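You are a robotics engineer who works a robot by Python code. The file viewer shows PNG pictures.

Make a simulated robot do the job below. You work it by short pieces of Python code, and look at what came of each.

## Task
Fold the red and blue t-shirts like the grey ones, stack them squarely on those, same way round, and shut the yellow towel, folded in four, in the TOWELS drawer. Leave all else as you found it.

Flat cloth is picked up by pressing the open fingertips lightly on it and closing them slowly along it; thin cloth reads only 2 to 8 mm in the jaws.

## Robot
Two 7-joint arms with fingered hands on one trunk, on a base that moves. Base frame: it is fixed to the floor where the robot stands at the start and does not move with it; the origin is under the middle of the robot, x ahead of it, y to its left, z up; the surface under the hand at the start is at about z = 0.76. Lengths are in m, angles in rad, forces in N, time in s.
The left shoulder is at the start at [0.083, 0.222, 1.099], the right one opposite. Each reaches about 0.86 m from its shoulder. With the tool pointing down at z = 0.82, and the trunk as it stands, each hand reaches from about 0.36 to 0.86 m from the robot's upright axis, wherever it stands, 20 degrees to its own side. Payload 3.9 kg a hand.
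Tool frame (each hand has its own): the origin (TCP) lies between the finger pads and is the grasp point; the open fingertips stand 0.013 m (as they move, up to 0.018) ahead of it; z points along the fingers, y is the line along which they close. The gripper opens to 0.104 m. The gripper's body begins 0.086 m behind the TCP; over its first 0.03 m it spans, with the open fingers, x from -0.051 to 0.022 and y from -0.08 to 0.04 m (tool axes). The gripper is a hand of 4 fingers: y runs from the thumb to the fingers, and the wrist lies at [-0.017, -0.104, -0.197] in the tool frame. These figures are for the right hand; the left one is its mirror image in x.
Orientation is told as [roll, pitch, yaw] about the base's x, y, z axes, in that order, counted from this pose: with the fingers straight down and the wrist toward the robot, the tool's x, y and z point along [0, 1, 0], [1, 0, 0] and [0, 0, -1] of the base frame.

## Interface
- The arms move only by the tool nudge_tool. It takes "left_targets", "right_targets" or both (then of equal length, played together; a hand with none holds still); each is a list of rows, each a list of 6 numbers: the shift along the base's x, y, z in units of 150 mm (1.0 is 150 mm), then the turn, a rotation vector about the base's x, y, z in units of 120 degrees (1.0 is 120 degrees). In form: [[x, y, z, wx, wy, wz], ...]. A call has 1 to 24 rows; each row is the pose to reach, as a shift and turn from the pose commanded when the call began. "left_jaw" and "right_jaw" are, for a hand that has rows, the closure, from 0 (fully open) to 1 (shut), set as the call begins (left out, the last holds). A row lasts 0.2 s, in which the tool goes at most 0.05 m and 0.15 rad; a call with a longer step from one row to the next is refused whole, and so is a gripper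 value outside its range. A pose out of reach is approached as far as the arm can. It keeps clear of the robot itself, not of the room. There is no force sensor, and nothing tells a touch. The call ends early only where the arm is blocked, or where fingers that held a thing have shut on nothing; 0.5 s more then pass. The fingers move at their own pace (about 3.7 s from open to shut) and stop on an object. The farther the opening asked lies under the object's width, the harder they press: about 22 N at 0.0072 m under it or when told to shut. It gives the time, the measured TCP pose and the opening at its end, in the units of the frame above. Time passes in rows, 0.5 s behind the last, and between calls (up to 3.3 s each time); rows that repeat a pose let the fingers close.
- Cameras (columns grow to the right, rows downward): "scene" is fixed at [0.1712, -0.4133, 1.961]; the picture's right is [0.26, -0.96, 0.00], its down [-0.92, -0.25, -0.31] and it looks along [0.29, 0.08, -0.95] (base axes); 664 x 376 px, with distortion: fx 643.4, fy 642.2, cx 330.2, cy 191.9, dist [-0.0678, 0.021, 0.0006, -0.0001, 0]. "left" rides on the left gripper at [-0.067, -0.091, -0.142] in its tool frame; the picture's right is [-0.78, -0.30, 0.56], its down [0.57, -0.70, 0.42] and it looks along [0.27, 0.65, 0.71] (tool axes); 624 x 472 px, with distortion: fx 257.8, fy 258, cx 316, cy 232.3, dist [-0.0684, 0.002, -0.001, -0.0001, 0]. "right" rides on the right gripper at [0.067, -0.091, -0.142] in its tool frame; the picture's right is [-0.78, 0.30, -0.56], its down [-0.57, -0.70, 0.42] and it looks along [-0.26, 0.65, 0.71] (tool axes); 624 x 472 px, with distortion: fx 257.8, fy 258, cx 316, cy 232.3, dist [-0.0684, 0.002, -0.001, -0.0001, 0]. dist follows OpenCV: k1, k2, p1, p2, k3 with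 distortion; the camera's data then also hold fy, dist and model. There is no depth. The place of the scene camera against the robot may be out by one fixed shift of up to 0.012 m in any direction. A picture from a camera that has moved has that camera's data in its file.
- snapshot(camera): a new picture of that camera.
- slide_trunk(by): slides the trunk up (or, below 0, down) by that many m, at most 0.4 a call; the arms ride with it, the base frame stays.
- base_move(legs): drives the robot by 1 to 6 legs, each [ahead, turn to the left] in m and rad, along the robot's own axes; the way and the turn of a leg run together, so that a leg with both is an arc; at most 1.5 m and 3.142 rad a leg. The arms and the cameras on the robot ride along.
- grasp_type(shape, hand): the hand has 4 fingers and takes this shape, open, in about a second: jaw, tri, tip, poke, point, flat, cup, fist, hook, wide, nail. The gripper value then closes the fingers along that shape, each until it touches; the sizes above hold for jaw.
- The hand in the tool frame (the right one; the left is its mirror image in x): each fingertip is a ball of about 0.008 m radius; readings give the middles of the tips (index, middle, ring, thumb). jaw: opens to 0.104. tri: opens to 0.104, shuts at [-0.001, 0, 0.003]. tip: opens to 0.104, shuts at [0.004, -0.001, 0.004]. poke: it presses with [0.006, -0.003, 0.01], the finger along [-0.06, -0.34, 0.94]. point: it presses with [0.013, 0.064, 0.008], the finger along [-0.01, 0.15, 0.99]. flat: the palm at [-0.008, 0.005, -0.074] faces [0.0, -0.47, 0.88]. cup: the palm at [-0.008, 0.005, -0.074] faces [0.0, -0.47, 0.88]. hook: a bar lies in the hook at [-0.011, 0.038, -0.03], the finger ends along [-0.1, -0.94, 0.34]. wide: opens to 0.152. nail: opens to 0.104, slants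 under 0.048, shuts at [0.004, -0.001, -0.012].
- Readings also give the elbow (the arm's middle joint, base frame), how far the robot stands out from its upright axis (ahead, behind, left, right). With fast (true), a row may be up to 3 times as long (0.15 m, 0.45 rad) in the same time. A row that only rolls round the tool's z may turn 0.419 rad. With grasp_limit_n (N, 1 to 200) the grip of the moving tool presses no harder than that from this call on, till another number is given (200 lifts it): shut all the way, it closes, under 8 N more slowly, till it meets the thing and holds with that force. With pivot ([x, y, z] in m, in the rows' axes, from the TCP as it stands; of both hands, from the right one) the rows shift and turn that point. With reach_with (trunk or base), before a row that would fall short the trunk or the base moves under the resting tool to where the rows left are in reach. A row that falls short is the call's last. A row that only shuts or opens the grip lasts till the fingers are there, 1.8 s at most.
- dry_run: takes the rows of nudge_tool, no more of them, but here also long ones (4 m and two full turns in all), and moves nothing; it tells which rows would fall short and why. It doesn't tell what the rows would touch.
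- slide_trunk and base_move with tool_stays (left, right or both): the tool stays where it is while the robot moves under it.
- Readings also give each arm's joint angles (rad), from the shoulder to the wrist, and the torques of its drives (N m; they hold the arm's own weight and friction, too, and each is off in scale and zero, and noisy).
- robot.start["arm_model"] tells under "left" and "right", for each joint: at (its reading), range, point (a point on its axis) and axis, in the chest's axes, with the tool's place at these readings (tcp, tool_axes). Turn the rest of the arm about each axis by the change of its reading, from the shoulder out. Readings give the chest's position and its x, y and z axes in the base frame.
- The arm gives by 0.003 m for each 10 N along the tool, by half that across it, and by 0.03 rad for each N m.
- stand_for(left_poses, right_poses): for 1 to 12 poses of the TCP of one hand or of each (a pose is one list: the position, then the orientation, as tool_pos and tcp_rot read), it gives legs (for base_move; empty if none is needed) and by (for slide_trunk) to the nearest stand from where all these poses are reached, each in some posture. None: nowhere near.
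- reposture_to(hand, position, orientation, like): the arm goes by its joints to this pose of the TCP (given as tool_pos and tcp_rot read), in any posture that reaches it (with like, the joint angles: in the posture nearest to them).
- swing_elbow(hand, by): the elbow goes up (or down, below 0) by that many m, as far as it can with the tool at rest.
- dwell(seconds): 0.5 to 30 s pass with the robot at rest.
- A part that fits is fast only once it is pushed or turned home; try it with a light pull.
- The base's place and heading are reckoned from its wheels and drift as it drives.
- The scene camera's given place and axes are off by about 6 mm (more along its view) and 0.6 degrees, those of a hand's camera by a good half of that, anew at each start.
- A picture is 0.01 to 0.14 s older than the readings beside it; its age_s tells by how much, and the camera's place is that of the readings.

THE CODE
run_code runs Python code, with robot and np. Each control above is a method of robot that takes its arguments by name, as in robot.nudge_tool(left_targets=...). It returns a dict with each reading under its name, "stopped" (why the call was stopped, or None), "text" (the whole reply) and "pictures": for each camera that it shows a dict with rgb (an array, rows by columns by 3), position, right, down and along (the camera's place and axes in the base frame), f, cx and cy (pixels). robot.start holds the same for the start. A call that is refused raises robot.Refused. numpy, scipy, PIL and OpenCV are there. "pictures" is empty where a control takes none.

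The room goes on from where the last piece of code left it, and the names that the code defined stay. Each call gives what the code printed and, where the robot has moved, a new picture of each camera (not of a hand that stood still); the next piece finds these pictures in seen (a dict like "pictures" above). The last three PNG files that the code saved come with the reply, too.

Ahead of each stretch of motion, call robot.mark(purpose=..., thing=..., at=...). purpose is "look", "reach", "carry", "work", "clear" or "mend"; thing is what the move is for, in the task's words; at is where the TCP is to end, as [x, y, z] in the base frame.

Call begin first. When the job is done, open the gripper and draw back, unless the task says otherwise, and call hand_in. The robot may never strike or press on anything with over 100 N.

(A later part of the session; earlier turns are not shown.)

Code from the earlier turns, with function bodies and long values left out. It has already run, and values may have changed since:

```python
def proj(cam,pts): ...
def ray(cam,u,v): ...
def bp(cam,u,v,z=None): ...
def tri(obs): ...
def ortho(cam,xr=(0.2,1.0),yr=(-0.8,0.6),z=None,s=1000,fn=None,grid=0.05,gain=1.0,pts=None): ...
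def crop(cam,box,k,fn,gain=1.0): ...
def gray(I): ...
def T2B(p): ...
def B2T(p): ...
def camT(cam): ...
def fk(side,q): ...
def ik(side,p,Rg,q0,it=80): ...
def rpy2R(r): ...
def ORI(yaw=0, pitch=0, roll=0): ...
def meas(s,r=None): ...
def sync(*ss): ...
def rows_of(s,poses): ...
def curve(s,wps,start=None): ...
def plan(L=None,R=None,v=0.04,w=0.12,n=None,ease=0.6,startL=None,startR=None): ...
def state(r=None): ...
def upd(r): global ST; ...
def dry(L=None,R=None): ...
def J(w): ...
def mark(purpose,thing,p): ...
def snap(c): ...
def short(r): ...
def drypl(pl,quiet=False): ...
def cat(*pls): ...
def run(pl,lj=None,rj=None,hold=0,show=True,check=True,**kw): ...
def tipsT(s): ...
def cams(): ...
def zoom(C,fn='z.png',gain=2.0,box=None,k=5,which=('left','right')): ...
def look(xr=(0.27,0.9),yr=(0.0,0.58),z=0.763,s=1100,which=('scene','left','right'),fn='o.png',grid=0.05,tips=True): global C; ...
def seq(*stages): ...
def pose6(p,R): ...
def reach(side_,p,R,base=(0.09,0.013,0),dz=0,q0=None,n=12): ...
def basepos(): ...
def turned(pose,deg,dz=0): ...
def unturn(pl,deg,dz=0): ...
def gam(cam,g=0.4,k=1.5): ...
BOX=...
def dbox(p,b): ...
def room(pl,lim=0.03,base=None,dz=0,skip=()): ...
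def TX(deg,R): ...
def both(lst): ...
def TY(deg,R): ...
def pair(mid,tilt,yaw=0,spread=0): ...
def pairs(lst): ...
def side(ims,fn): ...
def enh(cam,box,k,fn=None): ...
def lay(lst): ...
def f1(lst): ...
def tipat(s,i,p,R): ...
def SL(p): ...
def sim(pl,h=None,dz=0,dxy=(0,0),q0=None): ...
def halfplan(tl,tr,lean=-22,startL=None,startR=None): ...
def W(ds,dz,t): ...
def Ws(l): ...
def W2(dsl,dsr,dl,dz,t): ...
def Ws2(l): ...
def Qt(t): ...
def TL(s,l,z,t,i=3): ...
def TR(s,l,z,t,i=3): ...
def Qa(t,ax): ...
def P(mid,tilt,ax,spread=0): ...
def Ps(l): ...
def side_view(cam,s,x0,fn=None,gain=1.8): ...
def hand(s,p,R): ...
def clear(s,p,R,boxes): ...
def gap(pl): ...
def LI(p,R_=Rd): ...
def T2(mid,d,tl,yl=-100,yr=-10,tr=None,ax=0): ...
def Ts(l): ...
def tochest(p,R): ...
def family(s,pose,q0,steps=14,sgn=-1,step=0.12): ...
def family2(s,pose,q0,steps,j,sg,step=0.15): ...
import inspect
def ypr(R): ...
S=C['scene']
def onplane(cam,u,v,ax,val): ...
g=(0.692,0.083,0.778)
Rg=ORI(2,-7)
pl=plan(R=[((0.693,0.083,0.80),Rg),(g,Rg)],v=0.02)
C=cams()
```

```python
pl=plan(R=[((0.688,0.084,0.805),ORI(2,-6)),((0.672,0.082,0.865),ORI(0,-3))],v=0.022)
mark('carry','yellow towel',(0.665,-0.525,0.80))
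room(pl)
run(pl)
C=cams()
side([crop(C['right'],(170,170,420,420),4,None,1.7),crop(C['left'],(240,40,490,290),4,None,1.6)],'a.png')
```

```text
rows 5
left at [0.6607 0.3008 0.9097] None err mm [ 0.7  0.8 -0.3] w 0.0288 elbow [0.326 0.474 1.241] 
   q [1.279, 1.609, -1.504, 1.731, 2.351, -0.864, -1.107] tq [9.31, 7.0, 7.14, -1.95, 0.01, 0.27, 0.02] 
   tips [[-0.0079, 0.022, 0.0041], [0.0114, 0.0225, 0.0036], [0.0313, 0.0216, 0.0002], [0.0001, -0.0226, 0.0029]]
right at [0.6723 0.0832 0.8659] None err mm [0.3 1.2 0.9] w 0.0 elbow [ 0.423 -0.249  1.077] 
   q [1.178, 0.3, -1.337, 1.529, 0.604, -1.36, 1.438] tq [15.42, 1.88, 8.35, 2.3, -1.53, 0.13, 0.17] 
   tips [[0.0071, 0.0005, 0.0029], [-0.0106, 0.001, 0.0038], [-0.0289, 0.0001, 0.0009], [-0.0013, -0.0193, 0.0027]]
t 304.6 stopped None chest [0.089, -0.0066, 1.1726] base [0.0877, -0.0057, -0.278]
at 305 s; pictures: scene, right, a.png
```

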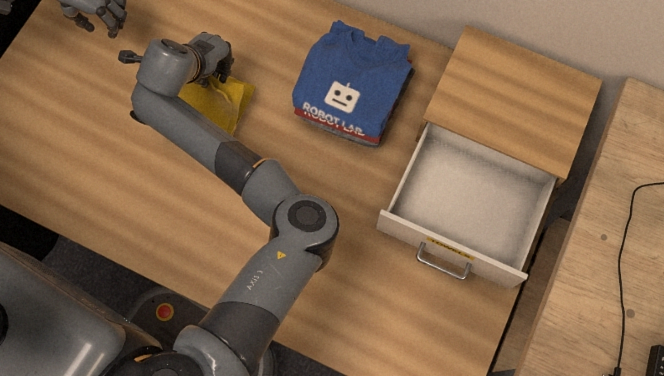

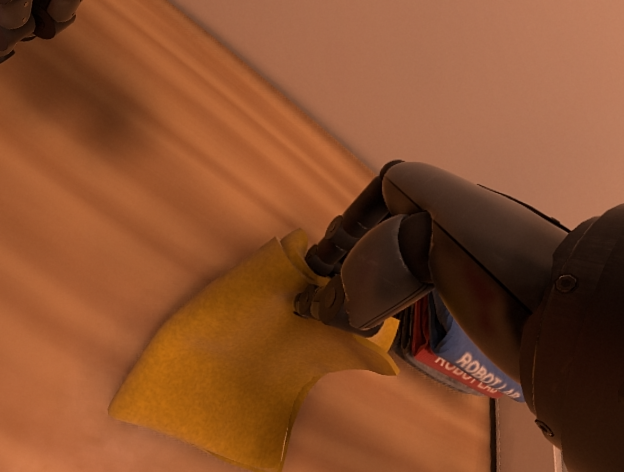

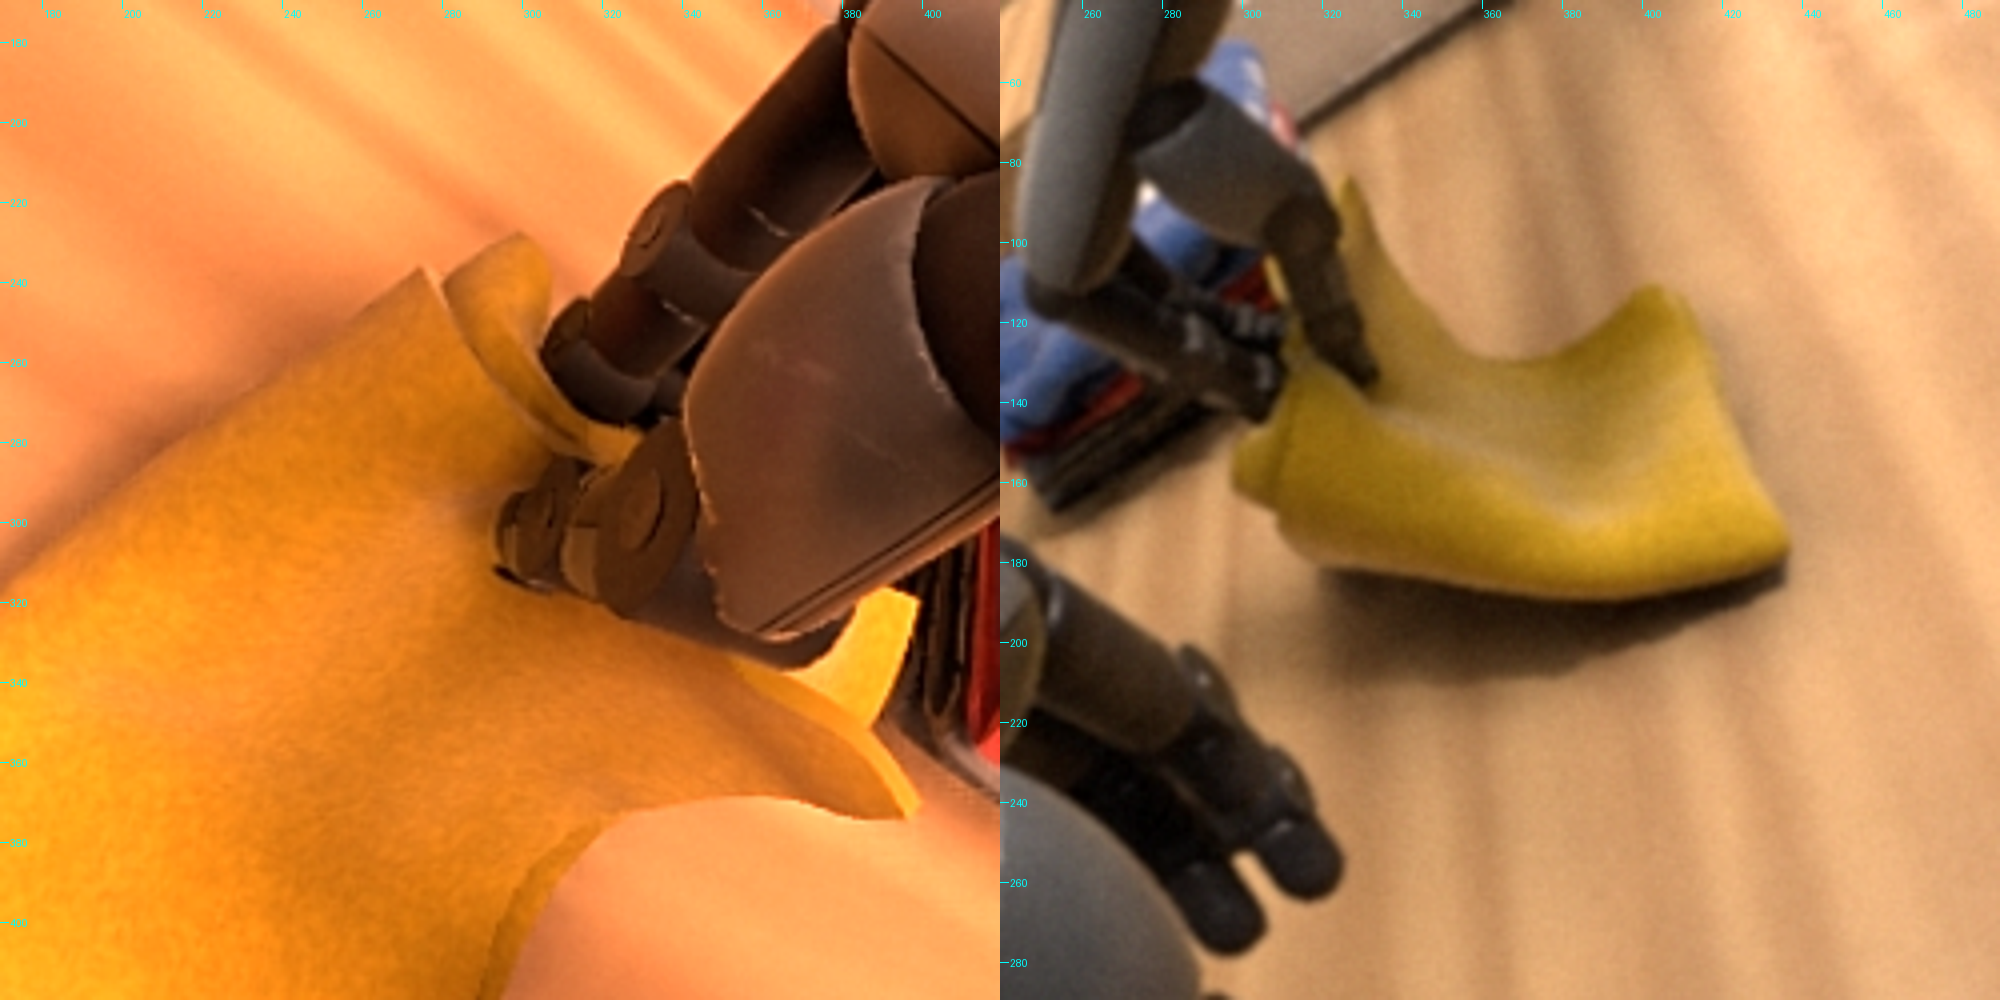

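```python
crop(C['scene'],(140,20,300,180),6,'a.png',1.4)
pl=plan(R=[((0.635,0.065,0.97),ORI(-8,4)),((0.62,-0.03,1.06),ORI(-28,6)),((0.635,-0.22,1.085),ORI(-62,3)),((0.668,-0.375,1.075),ORI(-90,0))],v=0.035,w=0.1)
print(len(pl['right']),drypl(pl));room(pl)
pl2=cat(pl,plan(R=[((0.668,-0.375,0.955),ORI(-90)),((0.668,-0.42,0.92),ORI(-90,3)),((0.668,-0.49,0.85),ORI(-90,8)),((0.668,-0.525,0.81),ORI(-90,12))],startR=pl['right'][-1]))
print(len(pl2['right']));sim(pl2);room(pl2);print(BOX)
```

```text
21 True
31
  near: {('right', 'knuck', 'drawer'): (-0.009, 30), ('right', 'palm', 'drawer'): (-0.008, 30), ('right', 'cam', 'drawer'): (0.028, 30)}
{'panel': ((-0.6, 0.6, 0), (0.98, 1.2, 2.2)), 'wall': ((1.0, -2, 0), (1.2, 2, 2.5)), 'table': ((0.287, -0.617, 0.7), (0.99, 0.56, 0.76)), 'cab': ((0.76, -0.6, 0.76), (0.985, -0.317, 0.877)), 'drawer': ((0.559, -0.6, 0.76), (0.76, -0.319, 0.874)), 'bench': ((0.2, -1.5, 0), (1.0, -0.634, 0.901)), 'stack': ((0.69, -0.26, 0.76), (0.91, -0.06, 0.87))}
at 305 s; pictures: scene, a.png
```

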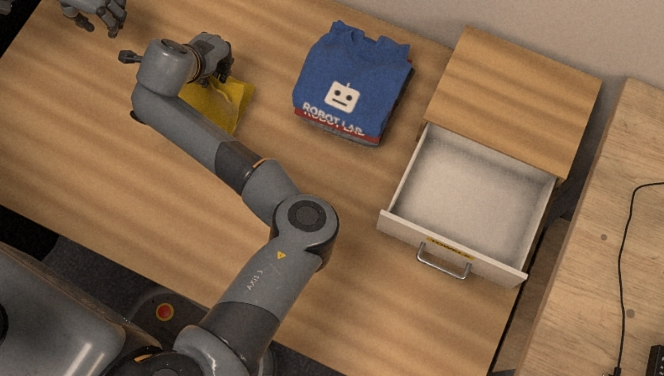

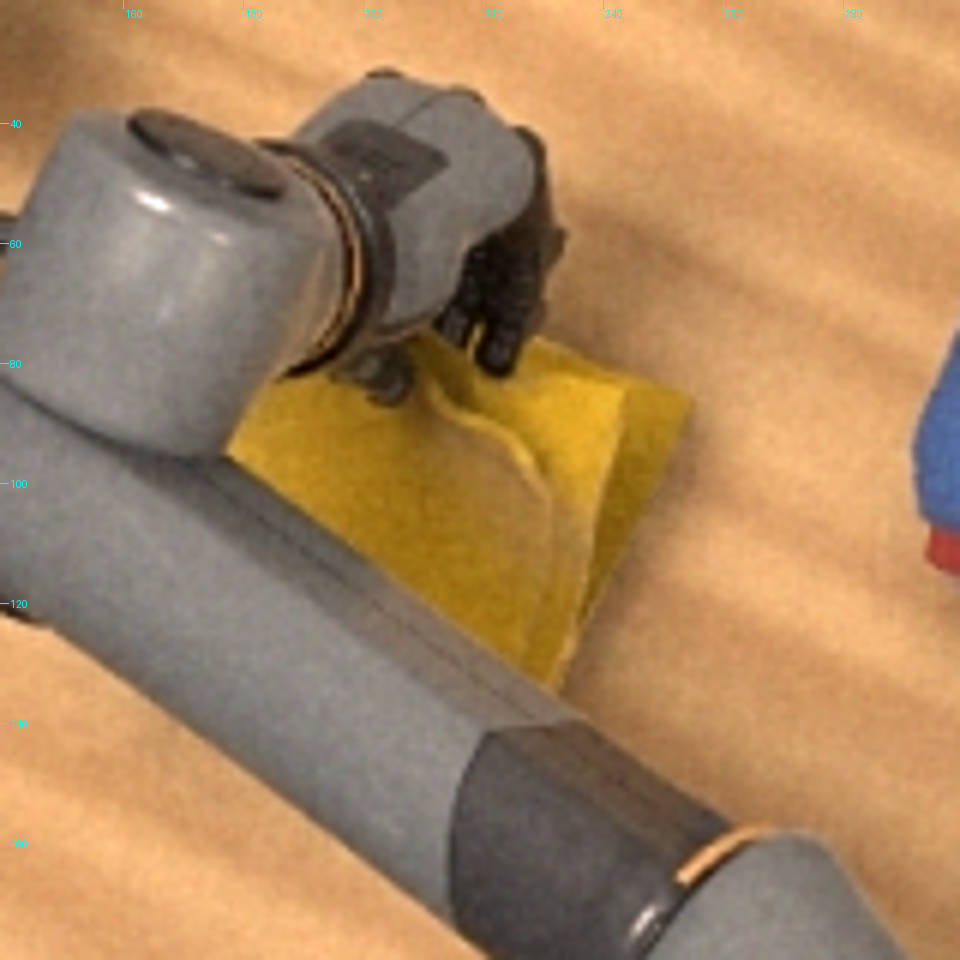

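```python
S=C['scene']
for z in (0.765,0.78,0.80,0.82,0.84,0.86):
    p=bp(S,254.5,86,z);print(z,np.round(p,3),np.round(proj(C['right'],p)),np.round(proj(C['left'],p)))
print('3rd',tri([(S,243.5,84),(C['right'],399,319)]))
print('top',tri([(S,231,102),(C['right'],399,373),(C['left'],326,84)]))
crop(C['right'],(300,250,460,470),5,'a.png',2.0)
crop(C['left'],(280,60,400,200),8,'b.png',2.0)
crop(S,(200,60,280,150),11,'c.png',1.5)
```

```text
0.765 [0.729 0.028 0.765] [322. 288.] [323. 170.]
0.78 [0.723 0.023 0.78 ] [332. 291.] [321. 162.]
0.8 [0.715 0.016 0.8  ] [345. 297.] [319. 149.]
0.82 [0.707 0.009 0.82 ] [361. 303.] [316. 136.]
0.84 [0.699 0.002 0.84 ] [379. 311.] [313. 123.]
0.86 [ 0.691 -0.004  0.86 ] [400. 319.] [310. 108.]
3rd (array([0.67990035, 0.01141914, 0.87474119]), [array([ 0.1, -0.2]), array([-0.2,  0.5])])
top (array([0.64000151, 0.0128381 , 0.88334903]), [array([ 1.2, -3.2]), array([ 0.1, -0.7]), array([ 4.8, -1.4])])
at 305 s; pictures: a.png, b.png, c.png
```

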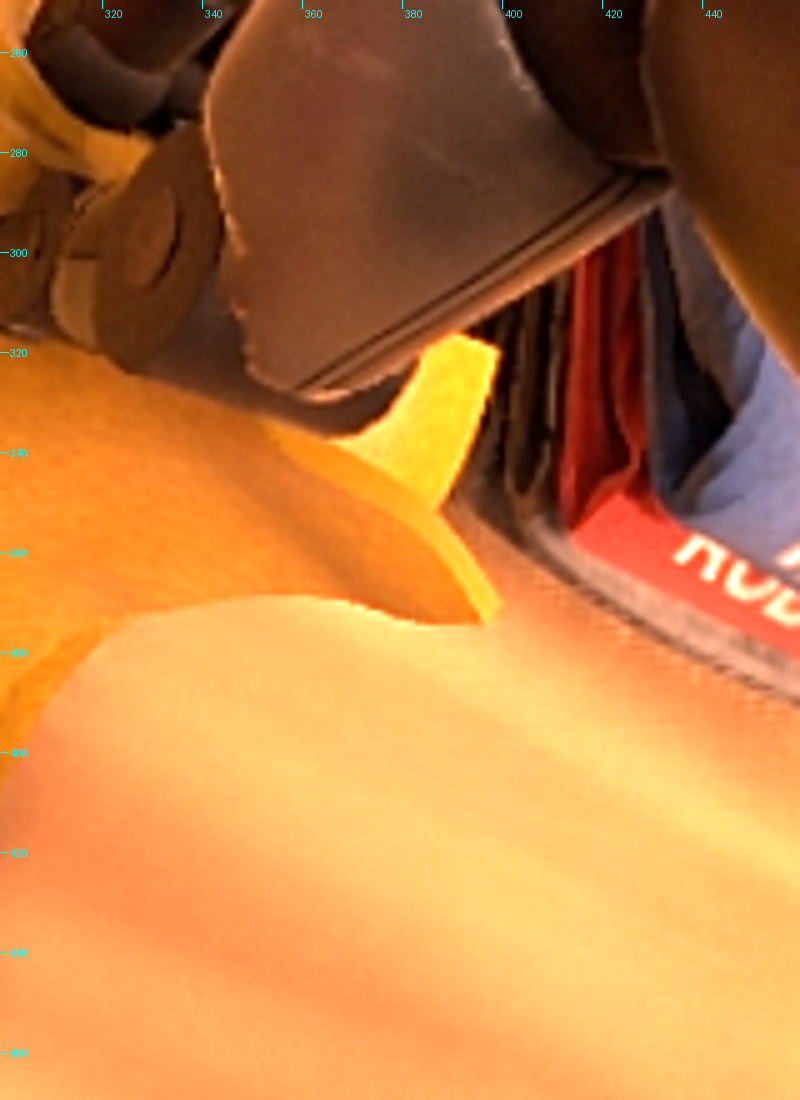

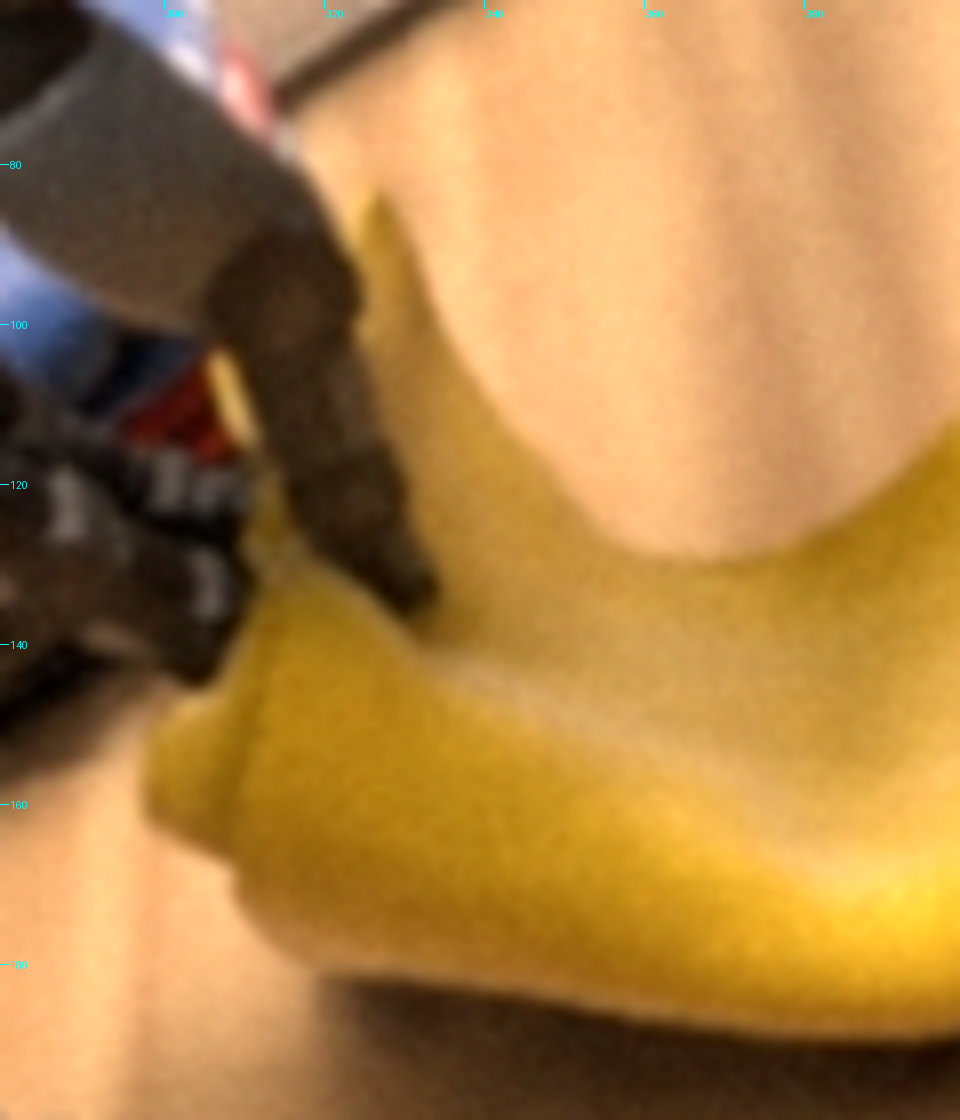

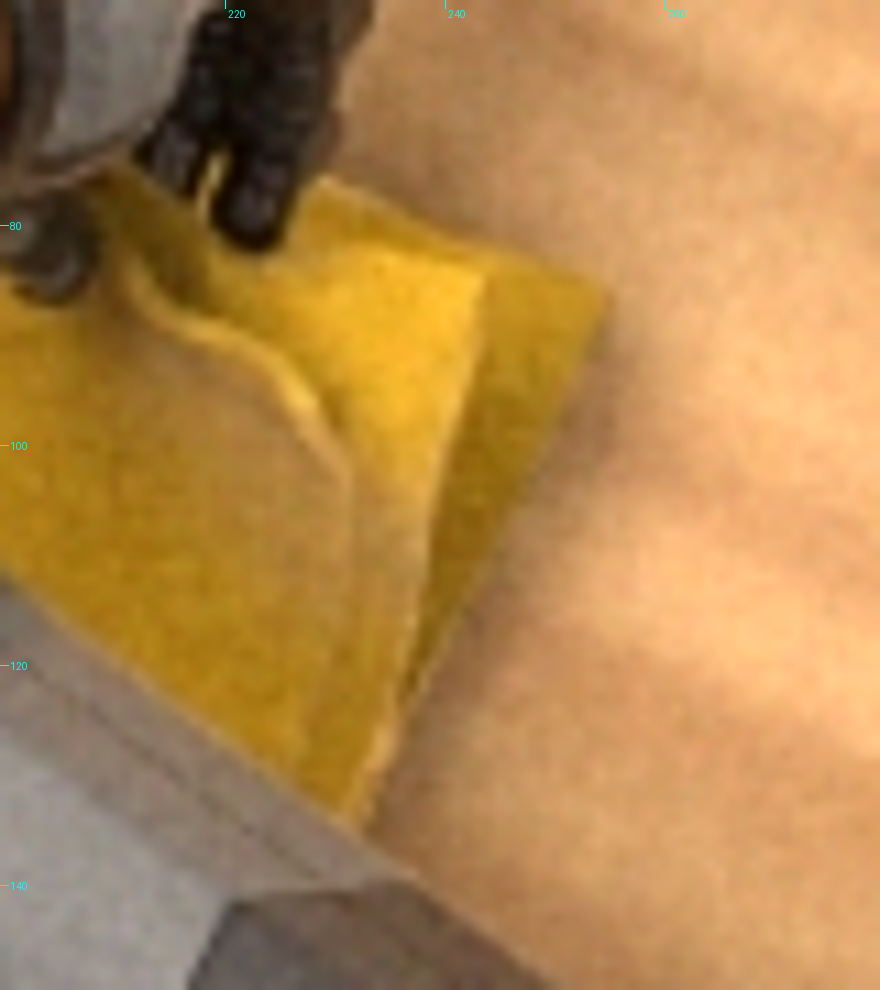

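```python
a=plan(R=[((0.69,0.083,0.825),ORI(2,-4)),((0.702,0.083,0.797),ORI(2,-5))],v=0.025)
b=seq(dict(R=[((0.728,0.083,0.801),ORI(2,-2))],n=5,ease=0.2,startR=a['right'][-1]),
      dict(R=[((0.725,0.083,0.835),ORI(2,0)),((0.68,0.083,0.85),ORI(2,3)),((0.585,0.083,0.835),ORI(2,8))],v=0.035))
print(drypl(cat(a,b)));room(cat(a,b))
mark('mend','yellow towel',(0.585,0.083,0.835))
run(a,show=False)
run(b,rj=J(0.055))
look(xr=(0.45,0.8),yr=(-0.1,0.25),z=0.772,s=1600)
```

```text
True
rows 11
left at [0.6606 0.3006 0.9097] None err mm [ 0.6  0.6 -0.3] w 0.0288 elbow [0.326 0.474 1.241] 
   q [1.278, 1.607, -1.504, 1.731, 2.351, -0.862, -1.107] tq [9.42, 7.11, 7.18, -2.05, 0.01, 0.23, 0.01] 
   tips [[-0.0079, 0.022, 0.0041], [0.0114, 0.0225, 0.0036], [0.0313, 0.0216, 0.0002], [0.0001, -0.0226, 0.0029]]
right at [0.5843 0.0842 0.8356] None err mm [-0.7  1.2  0.6] w 0.0548 elbow [ 0.399 -0.281  1.041] 
   q [1.035, 0.379, -1.517, 1.841, 0.222, -1.464, 1.684] tq [12.23, 0.67, 7.37, 3.1, -1.64, -0.06, 0.12] 
   tips [[0.0094, 0.0356, 0.0038], [-0.0112, 0.0352, 0.0044], [-0.0333, 0.036, 0.0006], [-0.0001, -0.0378, 0.0033]]
t 308.8 stopped None chest [0.0889, -0.0065, 1.1737] base [0.0877, -0.0057, -0.278]
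at 309 s; pictures: scene, right, o.png
```

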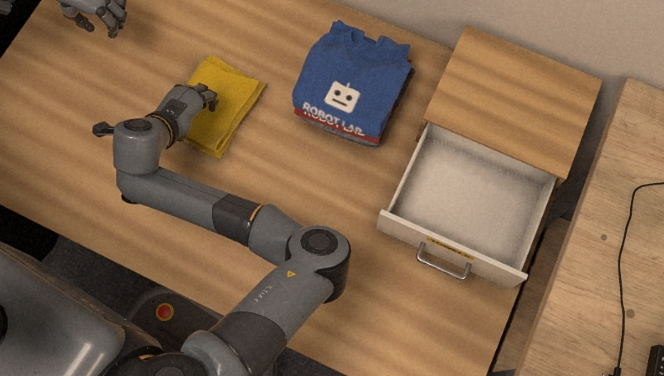

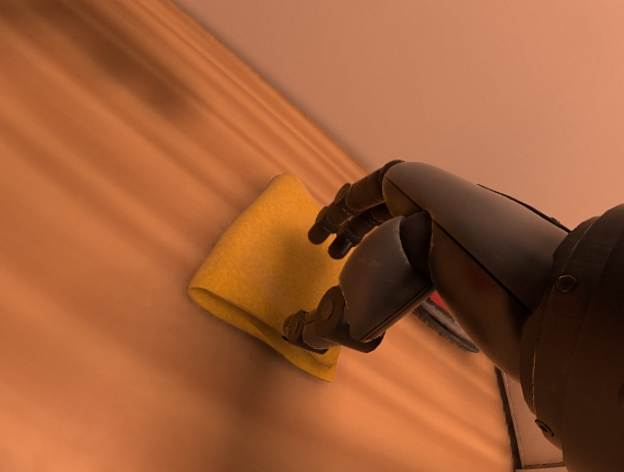

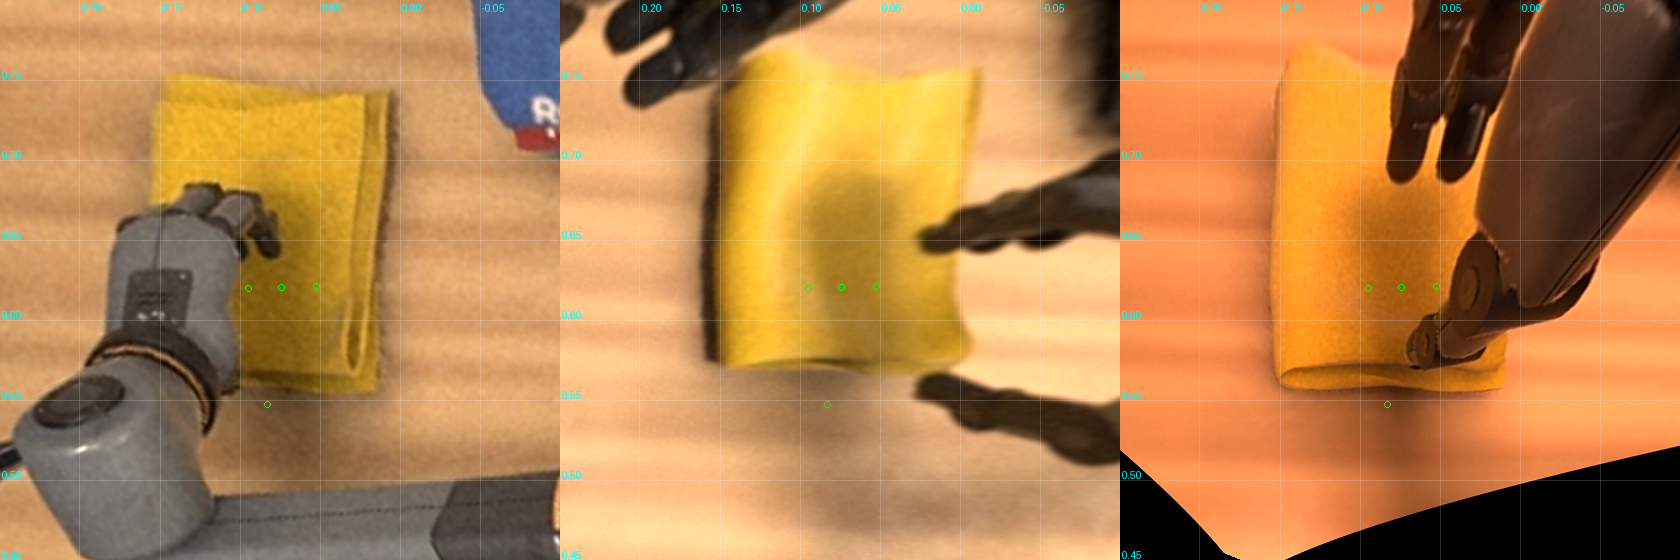

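```python
crop(C['right'],(175,250,355,400),6,'a.png',1.9)
crop(C['scene'],(160,45,280,165),8,'b.png',1.3)
for z in (0.766,0.772,0.78): print(z,[np.round(bp(C['right'],u,v,z),3) for u,v in((245,332),(268,346),(290,364),(330,381))])
```

```text
0.766 [array([0.56 , 0.096, 0.766]), array([0.56 , 0.074, 0.766]), array([0.556, 0.05 , 0.766]), array([0.561, 0.007, 0.766])]
0.772 [array([0.558, 0.098, 0.772]), array([0.557, 0.076, 0.772]), array([0.554, 0.053, 0.772]), array([0.558, 0.012, 0.772])]
0.78 [array([0.554, 0.1  , 0.78 ]), array([0.554, 0.079, 0.78 ]), array([0.55 , 0.057, 0.78 ]), array([0.554, 0.017, 0.78 ])]
at 309 s; pictures: a.png, b.png
```

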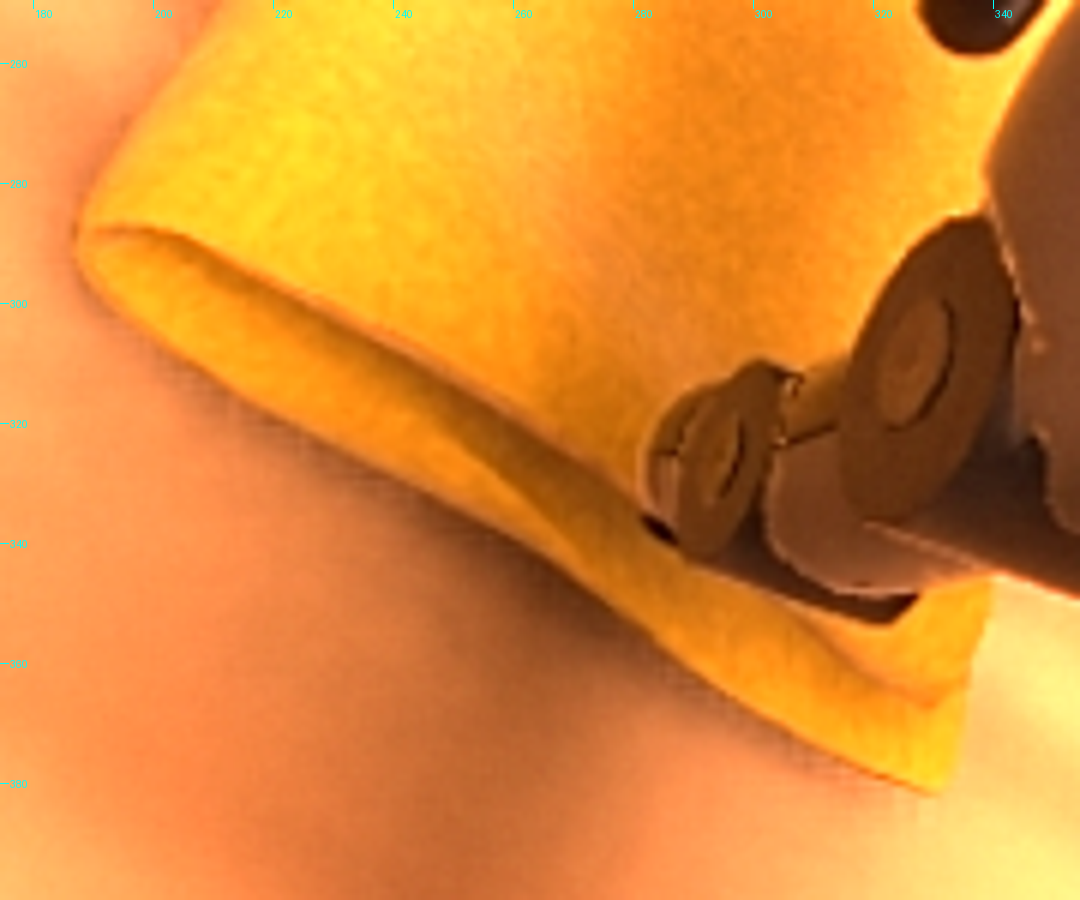

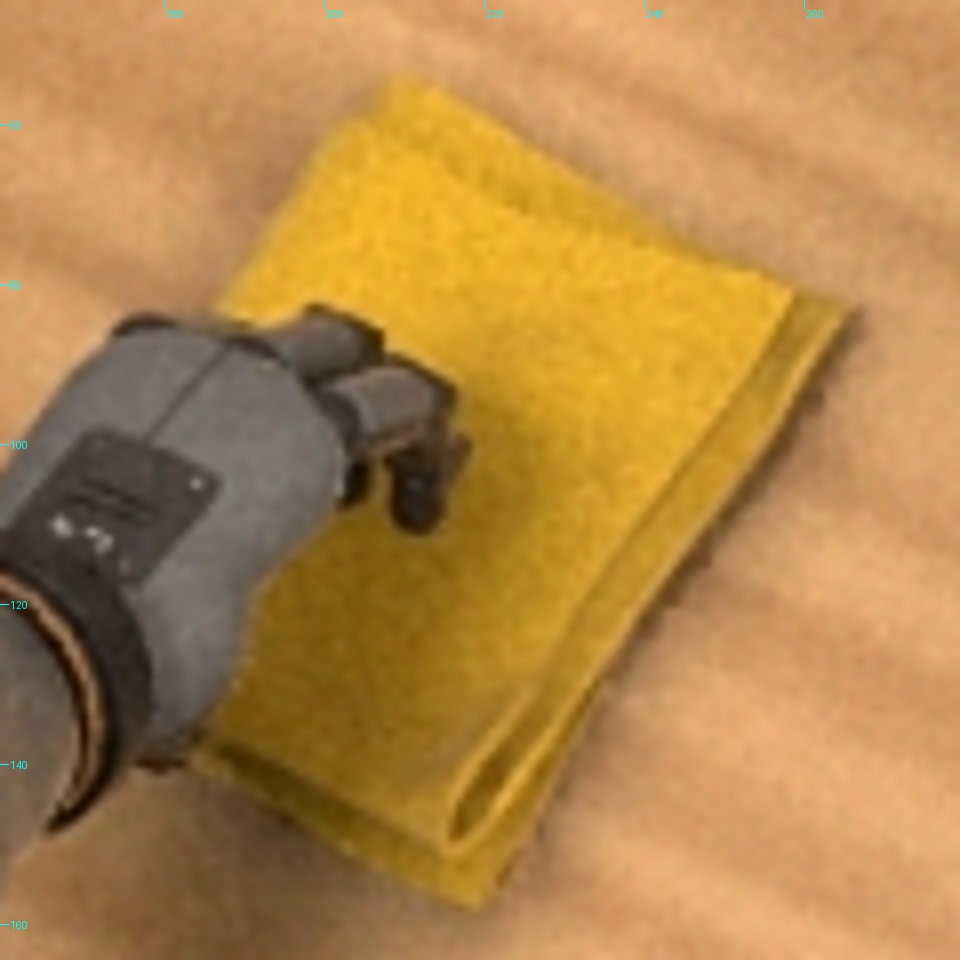

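```python
g=(0.5755,0.083,0.779);Rg=ORI(0,8)
pl=plan(R=[((0.576,0.083,0.80),Rg),(g,Rg)],v=0.02)
mark('reach','yellow towel',g)
room(pl)
run(pl,rj=J(0.048),show=False)
run({'right':[(np.array(g),Rg)]*9},rj=1.0)
C=cams()
side([crop(C['right'],(190,190,400,400),4,None,1.7),crop(C['left'],(270,70,480,280),4,None,1.6)],'a.png')
```

```text
rows 9
left at [0.6598 0.3007 0.9103] None err mm [-0.2  0.7  0.3] w 0.0288 elbow [0.326 0.474 1.241] 
   q [1.278, 1.607, -1.504, 1.731, 2.351, -0.862, -1.107] tq [9.29, 6.68, 7.16, -2.08, 0.02, 0.23, 0.02] 
   tips [[-0.0079, 0.022, 0.0041], [0.0114, 0.0225, 0.0036], [0.0313, 0.0216, 0.0002], [0.0001, -0.0226, 0.0029]]
right at [0.5759 0.0848 0.7836] None err mm [0.4 1.8 4.6] w 0.0068 elbow [ 0.388 -0.272  1.02 ] 
   q [0.976, 0.332, -1.602, 1.737, 0.134, -1.415, 1.77] tq [9.02, -0.08, 3.72, 1.85, 0.03, -0.07, 0.05] 
   tips [[0.0081, 0.0113, 0.0039], [-0.0109, 0.0125, 0.0039], [-0.031, 0.0062, 0.0007], [-0.0001, -0.0118, 0.0017]]
t 313.8 stopped None chest [0.0881, -0.0066, 1.1738] base [0.0877, -0.0057, -0.278]
at 314 s; pictures: scene, right, a.png
```

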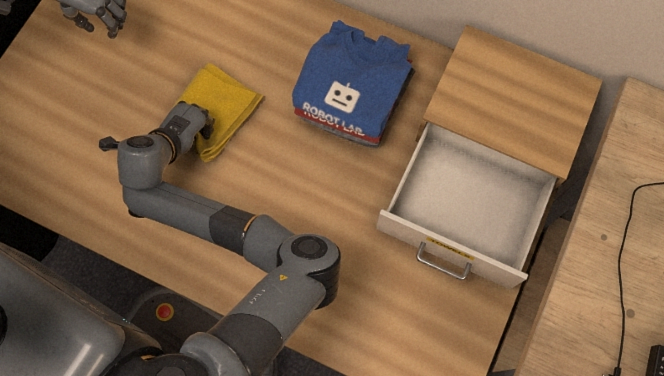

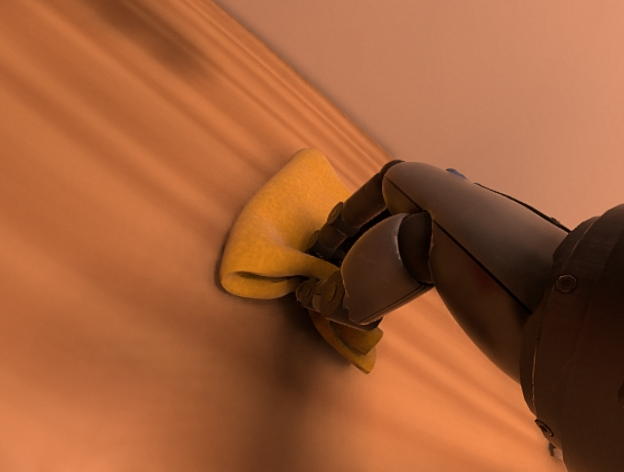

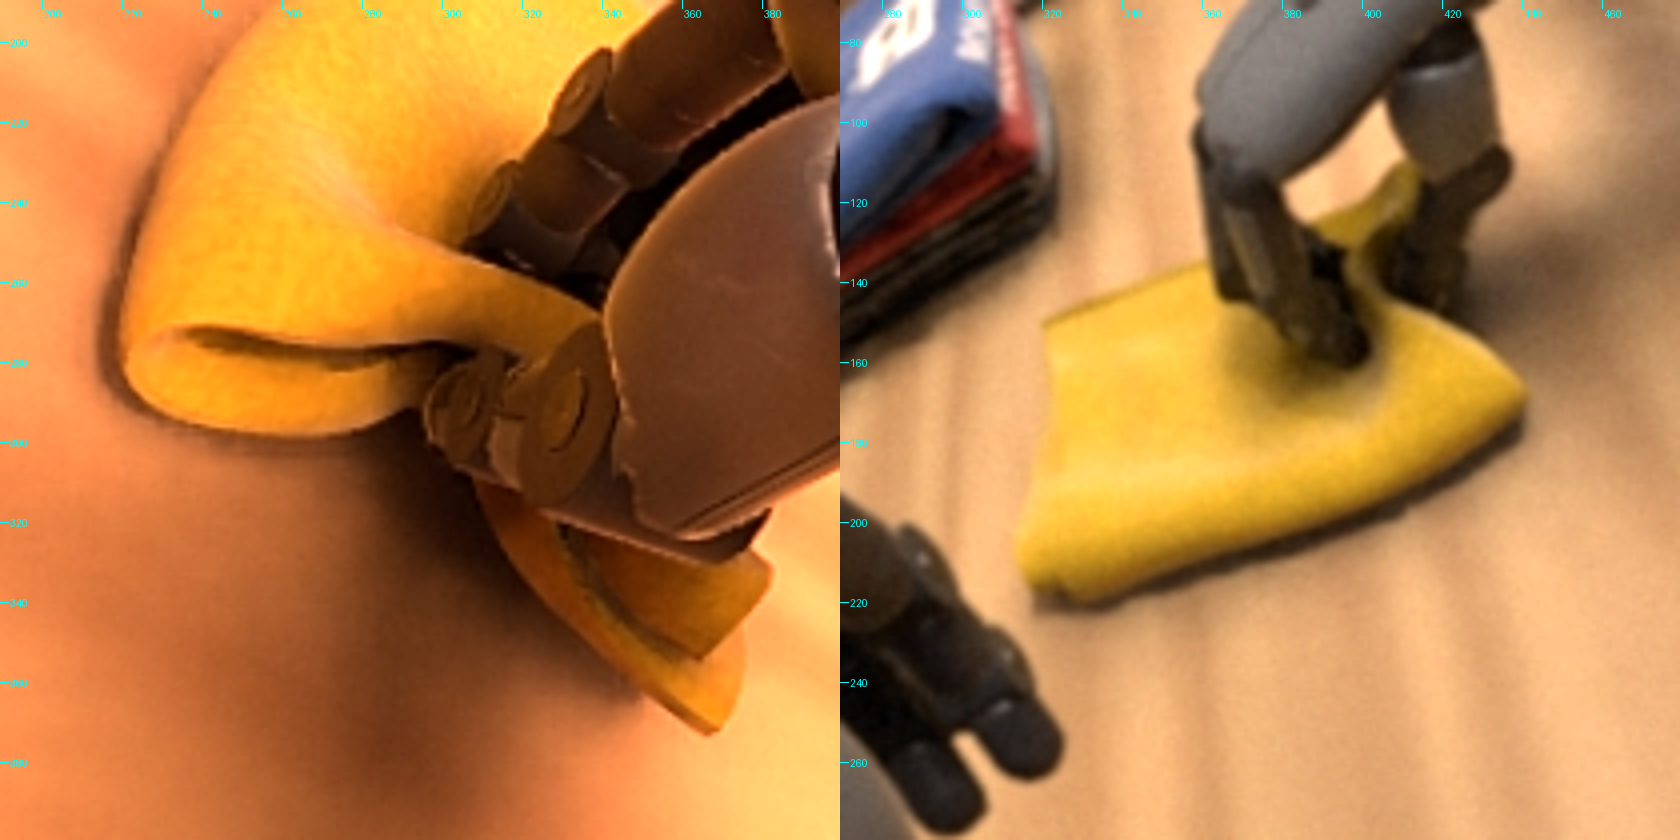

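```python
DW={'rw':((0.571,-0.592,0.77),(0.77,-0.580,0.864)),'lw':((0.571,-0.339,0.77),(0.77,-0.328,0.864)),'front':((0.559,-0.6,0.765),(0.572,-0.319,0.875)),'cab':BOX['cab'],'bench':BOX['bench'],'stack':BOX['stack']}
for name,sg in(('B',1),('A',-1)):
    if sg>0:
        W=[((0.585,0.083,0.83),ORI(0,8)),((0.615,0.075,0.93),ORI(8,8)),((0.62,0.0,1.04),ORI(28,4)),((0.63,-0.2,1.07),ORI(62,0,-6)),((0.664,-0.385,1.06),ORI(90,0,-8))]
        W2=[((0.664,-0.385,0.95),ORI(90,0,-8)),((0.664,-0.44,0.925),ORI(90,0,-8)),((0.664,-0.5,0.86),ORI(90,-3,-8)),((0.664,-0.522,0.805),ORI(90,-8,-8))]
    else:
        W=[((0.585,0.083,0.83),ORI(0,8)),((0.615,0.075,0.93),ORI(-5,8)),((0.62,0.0,1.04),ORI(-22,4)),((0.63,-0.25,1.07),ORI(-55,0)),((0.664,-0.54,1.06),ORI(-90,0))]
        W2=[((0.664,-0.54,0.95),ORI(-90)),((0.664,-0.48,0.925),ORI(-90)),((0.664,-0.42,0.86),ORI(-90,-3)),((0.664,-0.398,0.805),ORI(-90,-8))]
    x=plan(R=W,v=0.035,w=0.1);y=plan(R=W2,v=0.03,startR=x['right'][-1])
    print(name,len(x['right']),len(y['right']),drypl(cat(x,y)),sim(cat(x,y)));room(cat(x,y),skip=('drawer',),lim=0.05)
    print([clear('right',p,R,DW) for p,R in W2[-2:]])
```

```text
DRY(24 rows): right hand would fall short: row 24 (row 24: the arm is stretched; short by 0.021 m and 0.035 rad; the last pose is in reach with the trunk moved by -0.05 m; with reach_with the robot looks for a place from which the rows are in reach)
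B 23 13 False {'right': {'emax': 0.0088, 'bad': [34, 35], 'elb': 0.481, 'q4': (np.float64(0.23), np.float64(2.17))}}
  near: {('right', 'cam', 'bench'): (0.034, 35), ('right', 'wrist', 'bench'): (0.05, 35)}
[{'rw': 0.042, 'lw': 0.106, 'front': 0.07, 'cab': 0.056, 'bench': 0.082, 'stack': 0.184}, {'rw': 0.013, 'lw': 0.124, 'front': 0.048, 'cab': 0.056, 'bench': 0.037, 'stack': 0.203}]
A 28 13 True {'right': {'emax': 0.0003, 'bad': [], 'elb': 0.473, 'q4': (np.float64(1.46), np.float64(2.13))}}
[{'rw': 0.106, 'lw': 0.043, 'front': 0.052, 'cab': 0.078, 'bench': 0.158, 'stack': 0.12}, {'rw': 0.124, 'lw': 0.014, 'front': 0.045, 'cab': 0.061, 'bench': 0.178, 'stack': 0.086}]
at 314 s; pictures: scene
```

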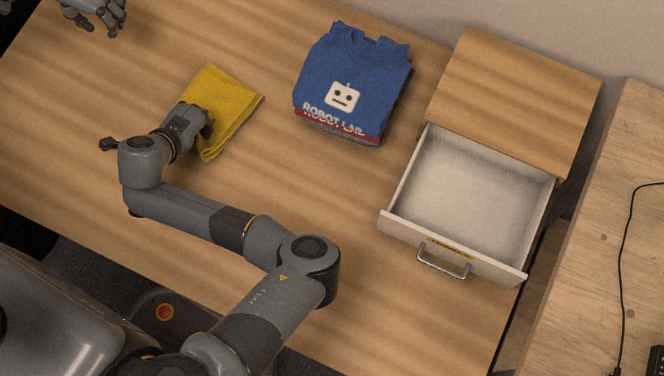

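```python
W=[((0.585,0.083,0.83),ORI(0,8)),((0.612,0.075,0.93),ORI(-5,8)),((0.615,0.0,1.04),ORI(-22,4)),((0.625,-0.25,1.075),ORI(-55,0)),((0.664,-0.53,1.06),ORI(-90,0))]
x=plan(R=W,v=0.036,w=0.1)
mark('carry','yellow towel',(0.664,-0.398,0.805))
run(x)
C=cams()
side([crop(C['scene'],(400,100,640,300),4,None,1.3),crop(C['right'],(140,180,440,472),3,None,1.6)],'a.png')
```

```text
rows 27
left at [0.6605 0.3005 0.9098] None err mm [ 0.5  0.5 -0.2] w 0.0288 elbow [0.327 0.473 1.244] 
   q [1.309, 1.607, -1.543, 1.73, 2.363, -0.855, -1.115] tq [9.39, 6.32, 7.18, -1.99, -0.01, 0.24, 0.02] 
   tips [[-0.0079, 0.022, 0.0041], [0.0114, 0.0225, 0.0036], [0.0313, 0.0216, 0.0002], [0.0001, -0.0226, 0.0029]]
right at [ 0.6648 -0.5295  1.0607] None err mm [0.8 0.5 0.7] w 0.0 elbow [ 0.298 -0.465  1.243] 
   q [1.428, 1.36, -1.393, 1.518, 1.155, -1.71, 1.895] tq [15.72, 5.7, 8.51, -2.34, -1.6, -0.31, 0.13] 
   tips [[0.0062, 0.004, 0.0025], [-0.0106, 0.0114, 0.0048], [-0.03, 0.0033, 0.0008], [-0.0074, -0.0127, 0.0026]]
t 320.9 stopped None chest [0.0889, -0.0069, 1.174] base [0.0877, -0.0057, -0.278]
at 321 s; pictures: scene, right, a.png
```

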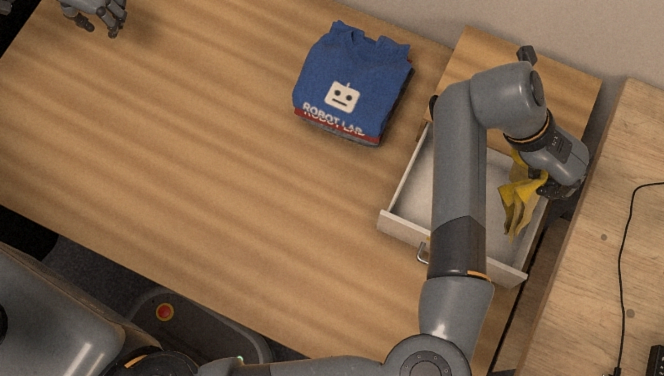

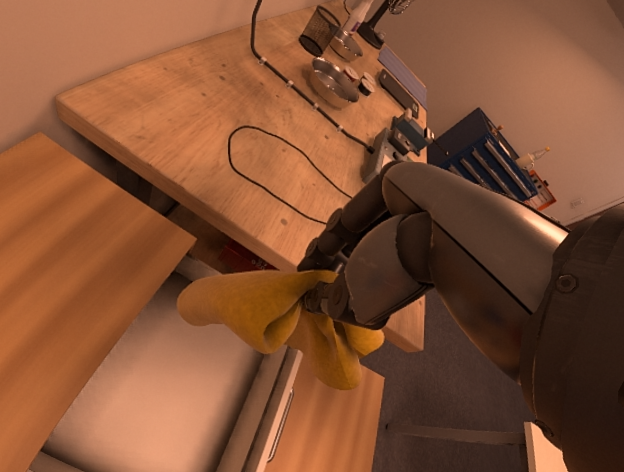

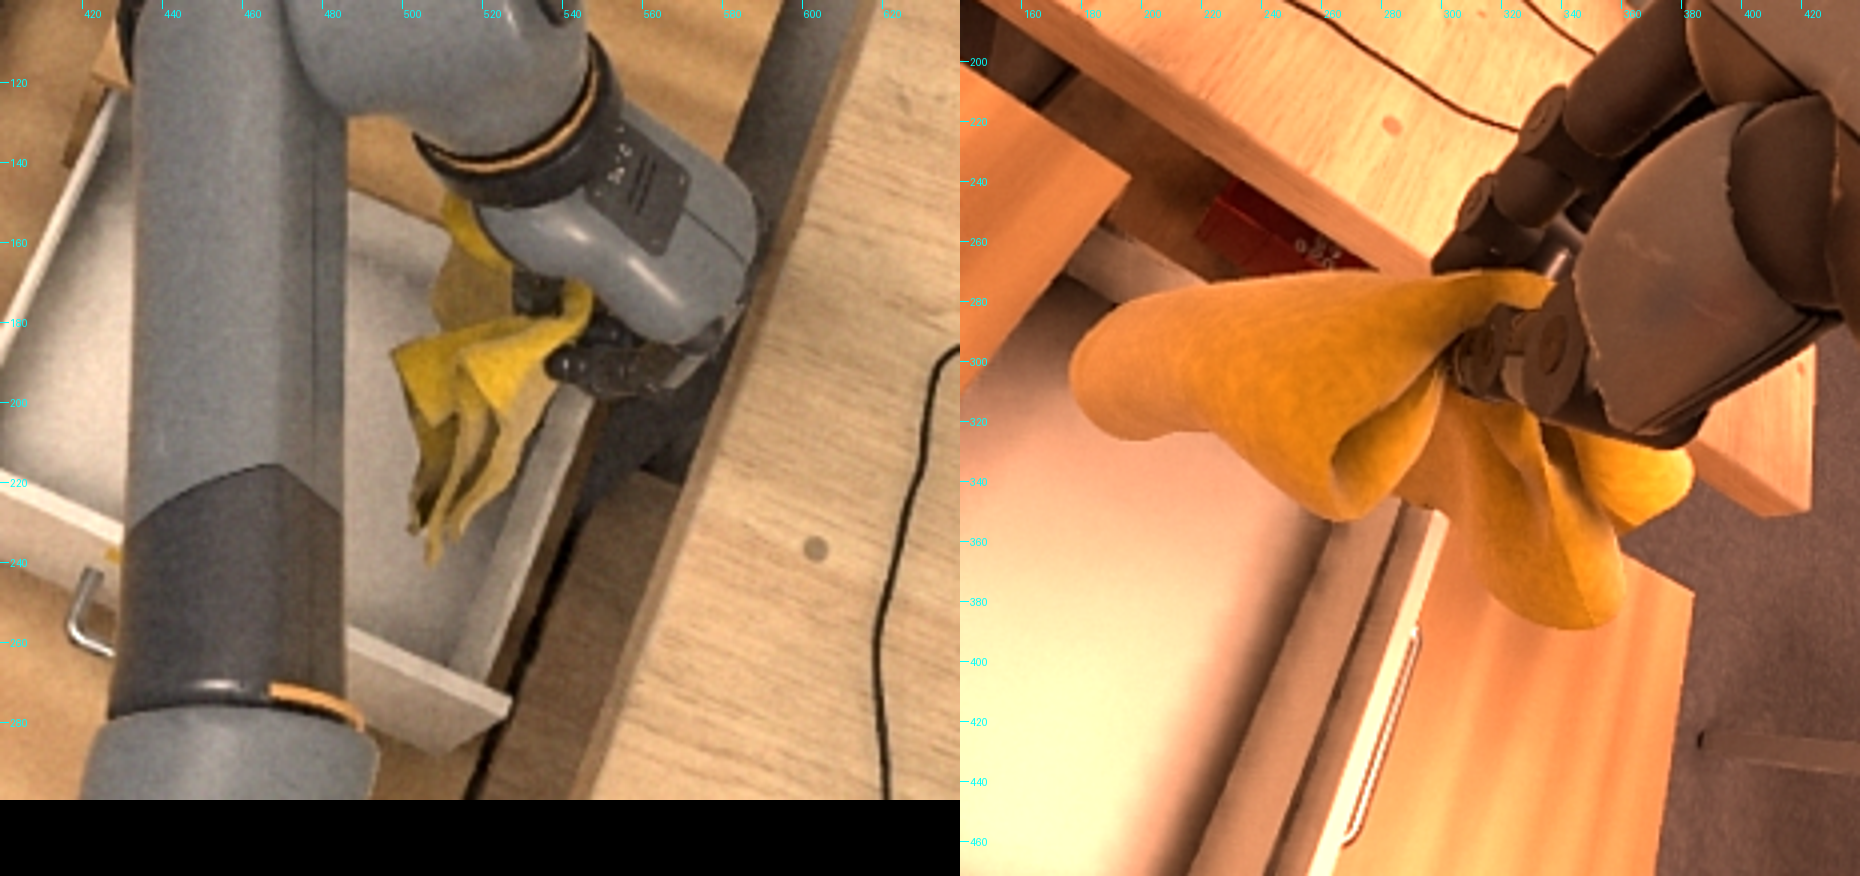

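```python
Lc=C['left'];print(proj(Lc,[(0.664,-0.53,1.06),(0.664,-0.53,0.9),(0.56,-0.32,0.874),(0.76,-0.32,0.875)]))
crop(Lc,(220,0,380,120),7,'a.png',1.6)
for z in (0.88,0.9,0.92,0.94):
    print(z,'spine',np.round(bp(C['right'],180,305,z),3),'free',[np.round(bp(C['scene'],u,v,z),3) for u,v in((502,232),(507,241),(514,234),(509,172))])
```

```text
[[263.69724677 -84.26477108]
 [304.19457895 -18.2579796 ]
 [354.1233915  -15.09396395]
 [278.39318007  44.12716819]]
0.88 spine [ 0.728 -0.52   0.88 ] free [array([ 0.616, -0.53 ,  0.88 ]), array([ 0.605, -0.543,  0.88 ]), array([ 0.622, -0.55 ,  0.88 ]), array([ 0.726, -0.502,  0.88 ])]
0.9 spine [ 0.728 -0.514  0.9  ] free [array([ 0.609, -0.527,  0.9  ]), array([ 0.598, -0.54 ,  0.9  ]), array([ 0.615, -0.547,  0.9  ]), array([ 0.717, -0.499,  0.9  ])]
0.92 spine [ 0.729 -0.509  0.92 ] free [array([ 0.603, -0.524,  0.92 ]), array([ 0.592, -0.537,  0.92 ]), array([ 0.608, -0.544,  0.92 ]), array([ 0.708, -0.497,  0.92 ])]
0.94 spine [ 0.729 -0.504  0.94 ] free [array([ 0.596, -0.521,  0.94 ]), array([ 0.585, -0.534,  0.94 ]), array([ 0.601, -0.54 ,  0.94 ]), array([ 0.699, -0.495,  0.94 ])]
at 321 s; pictures: a.png
```

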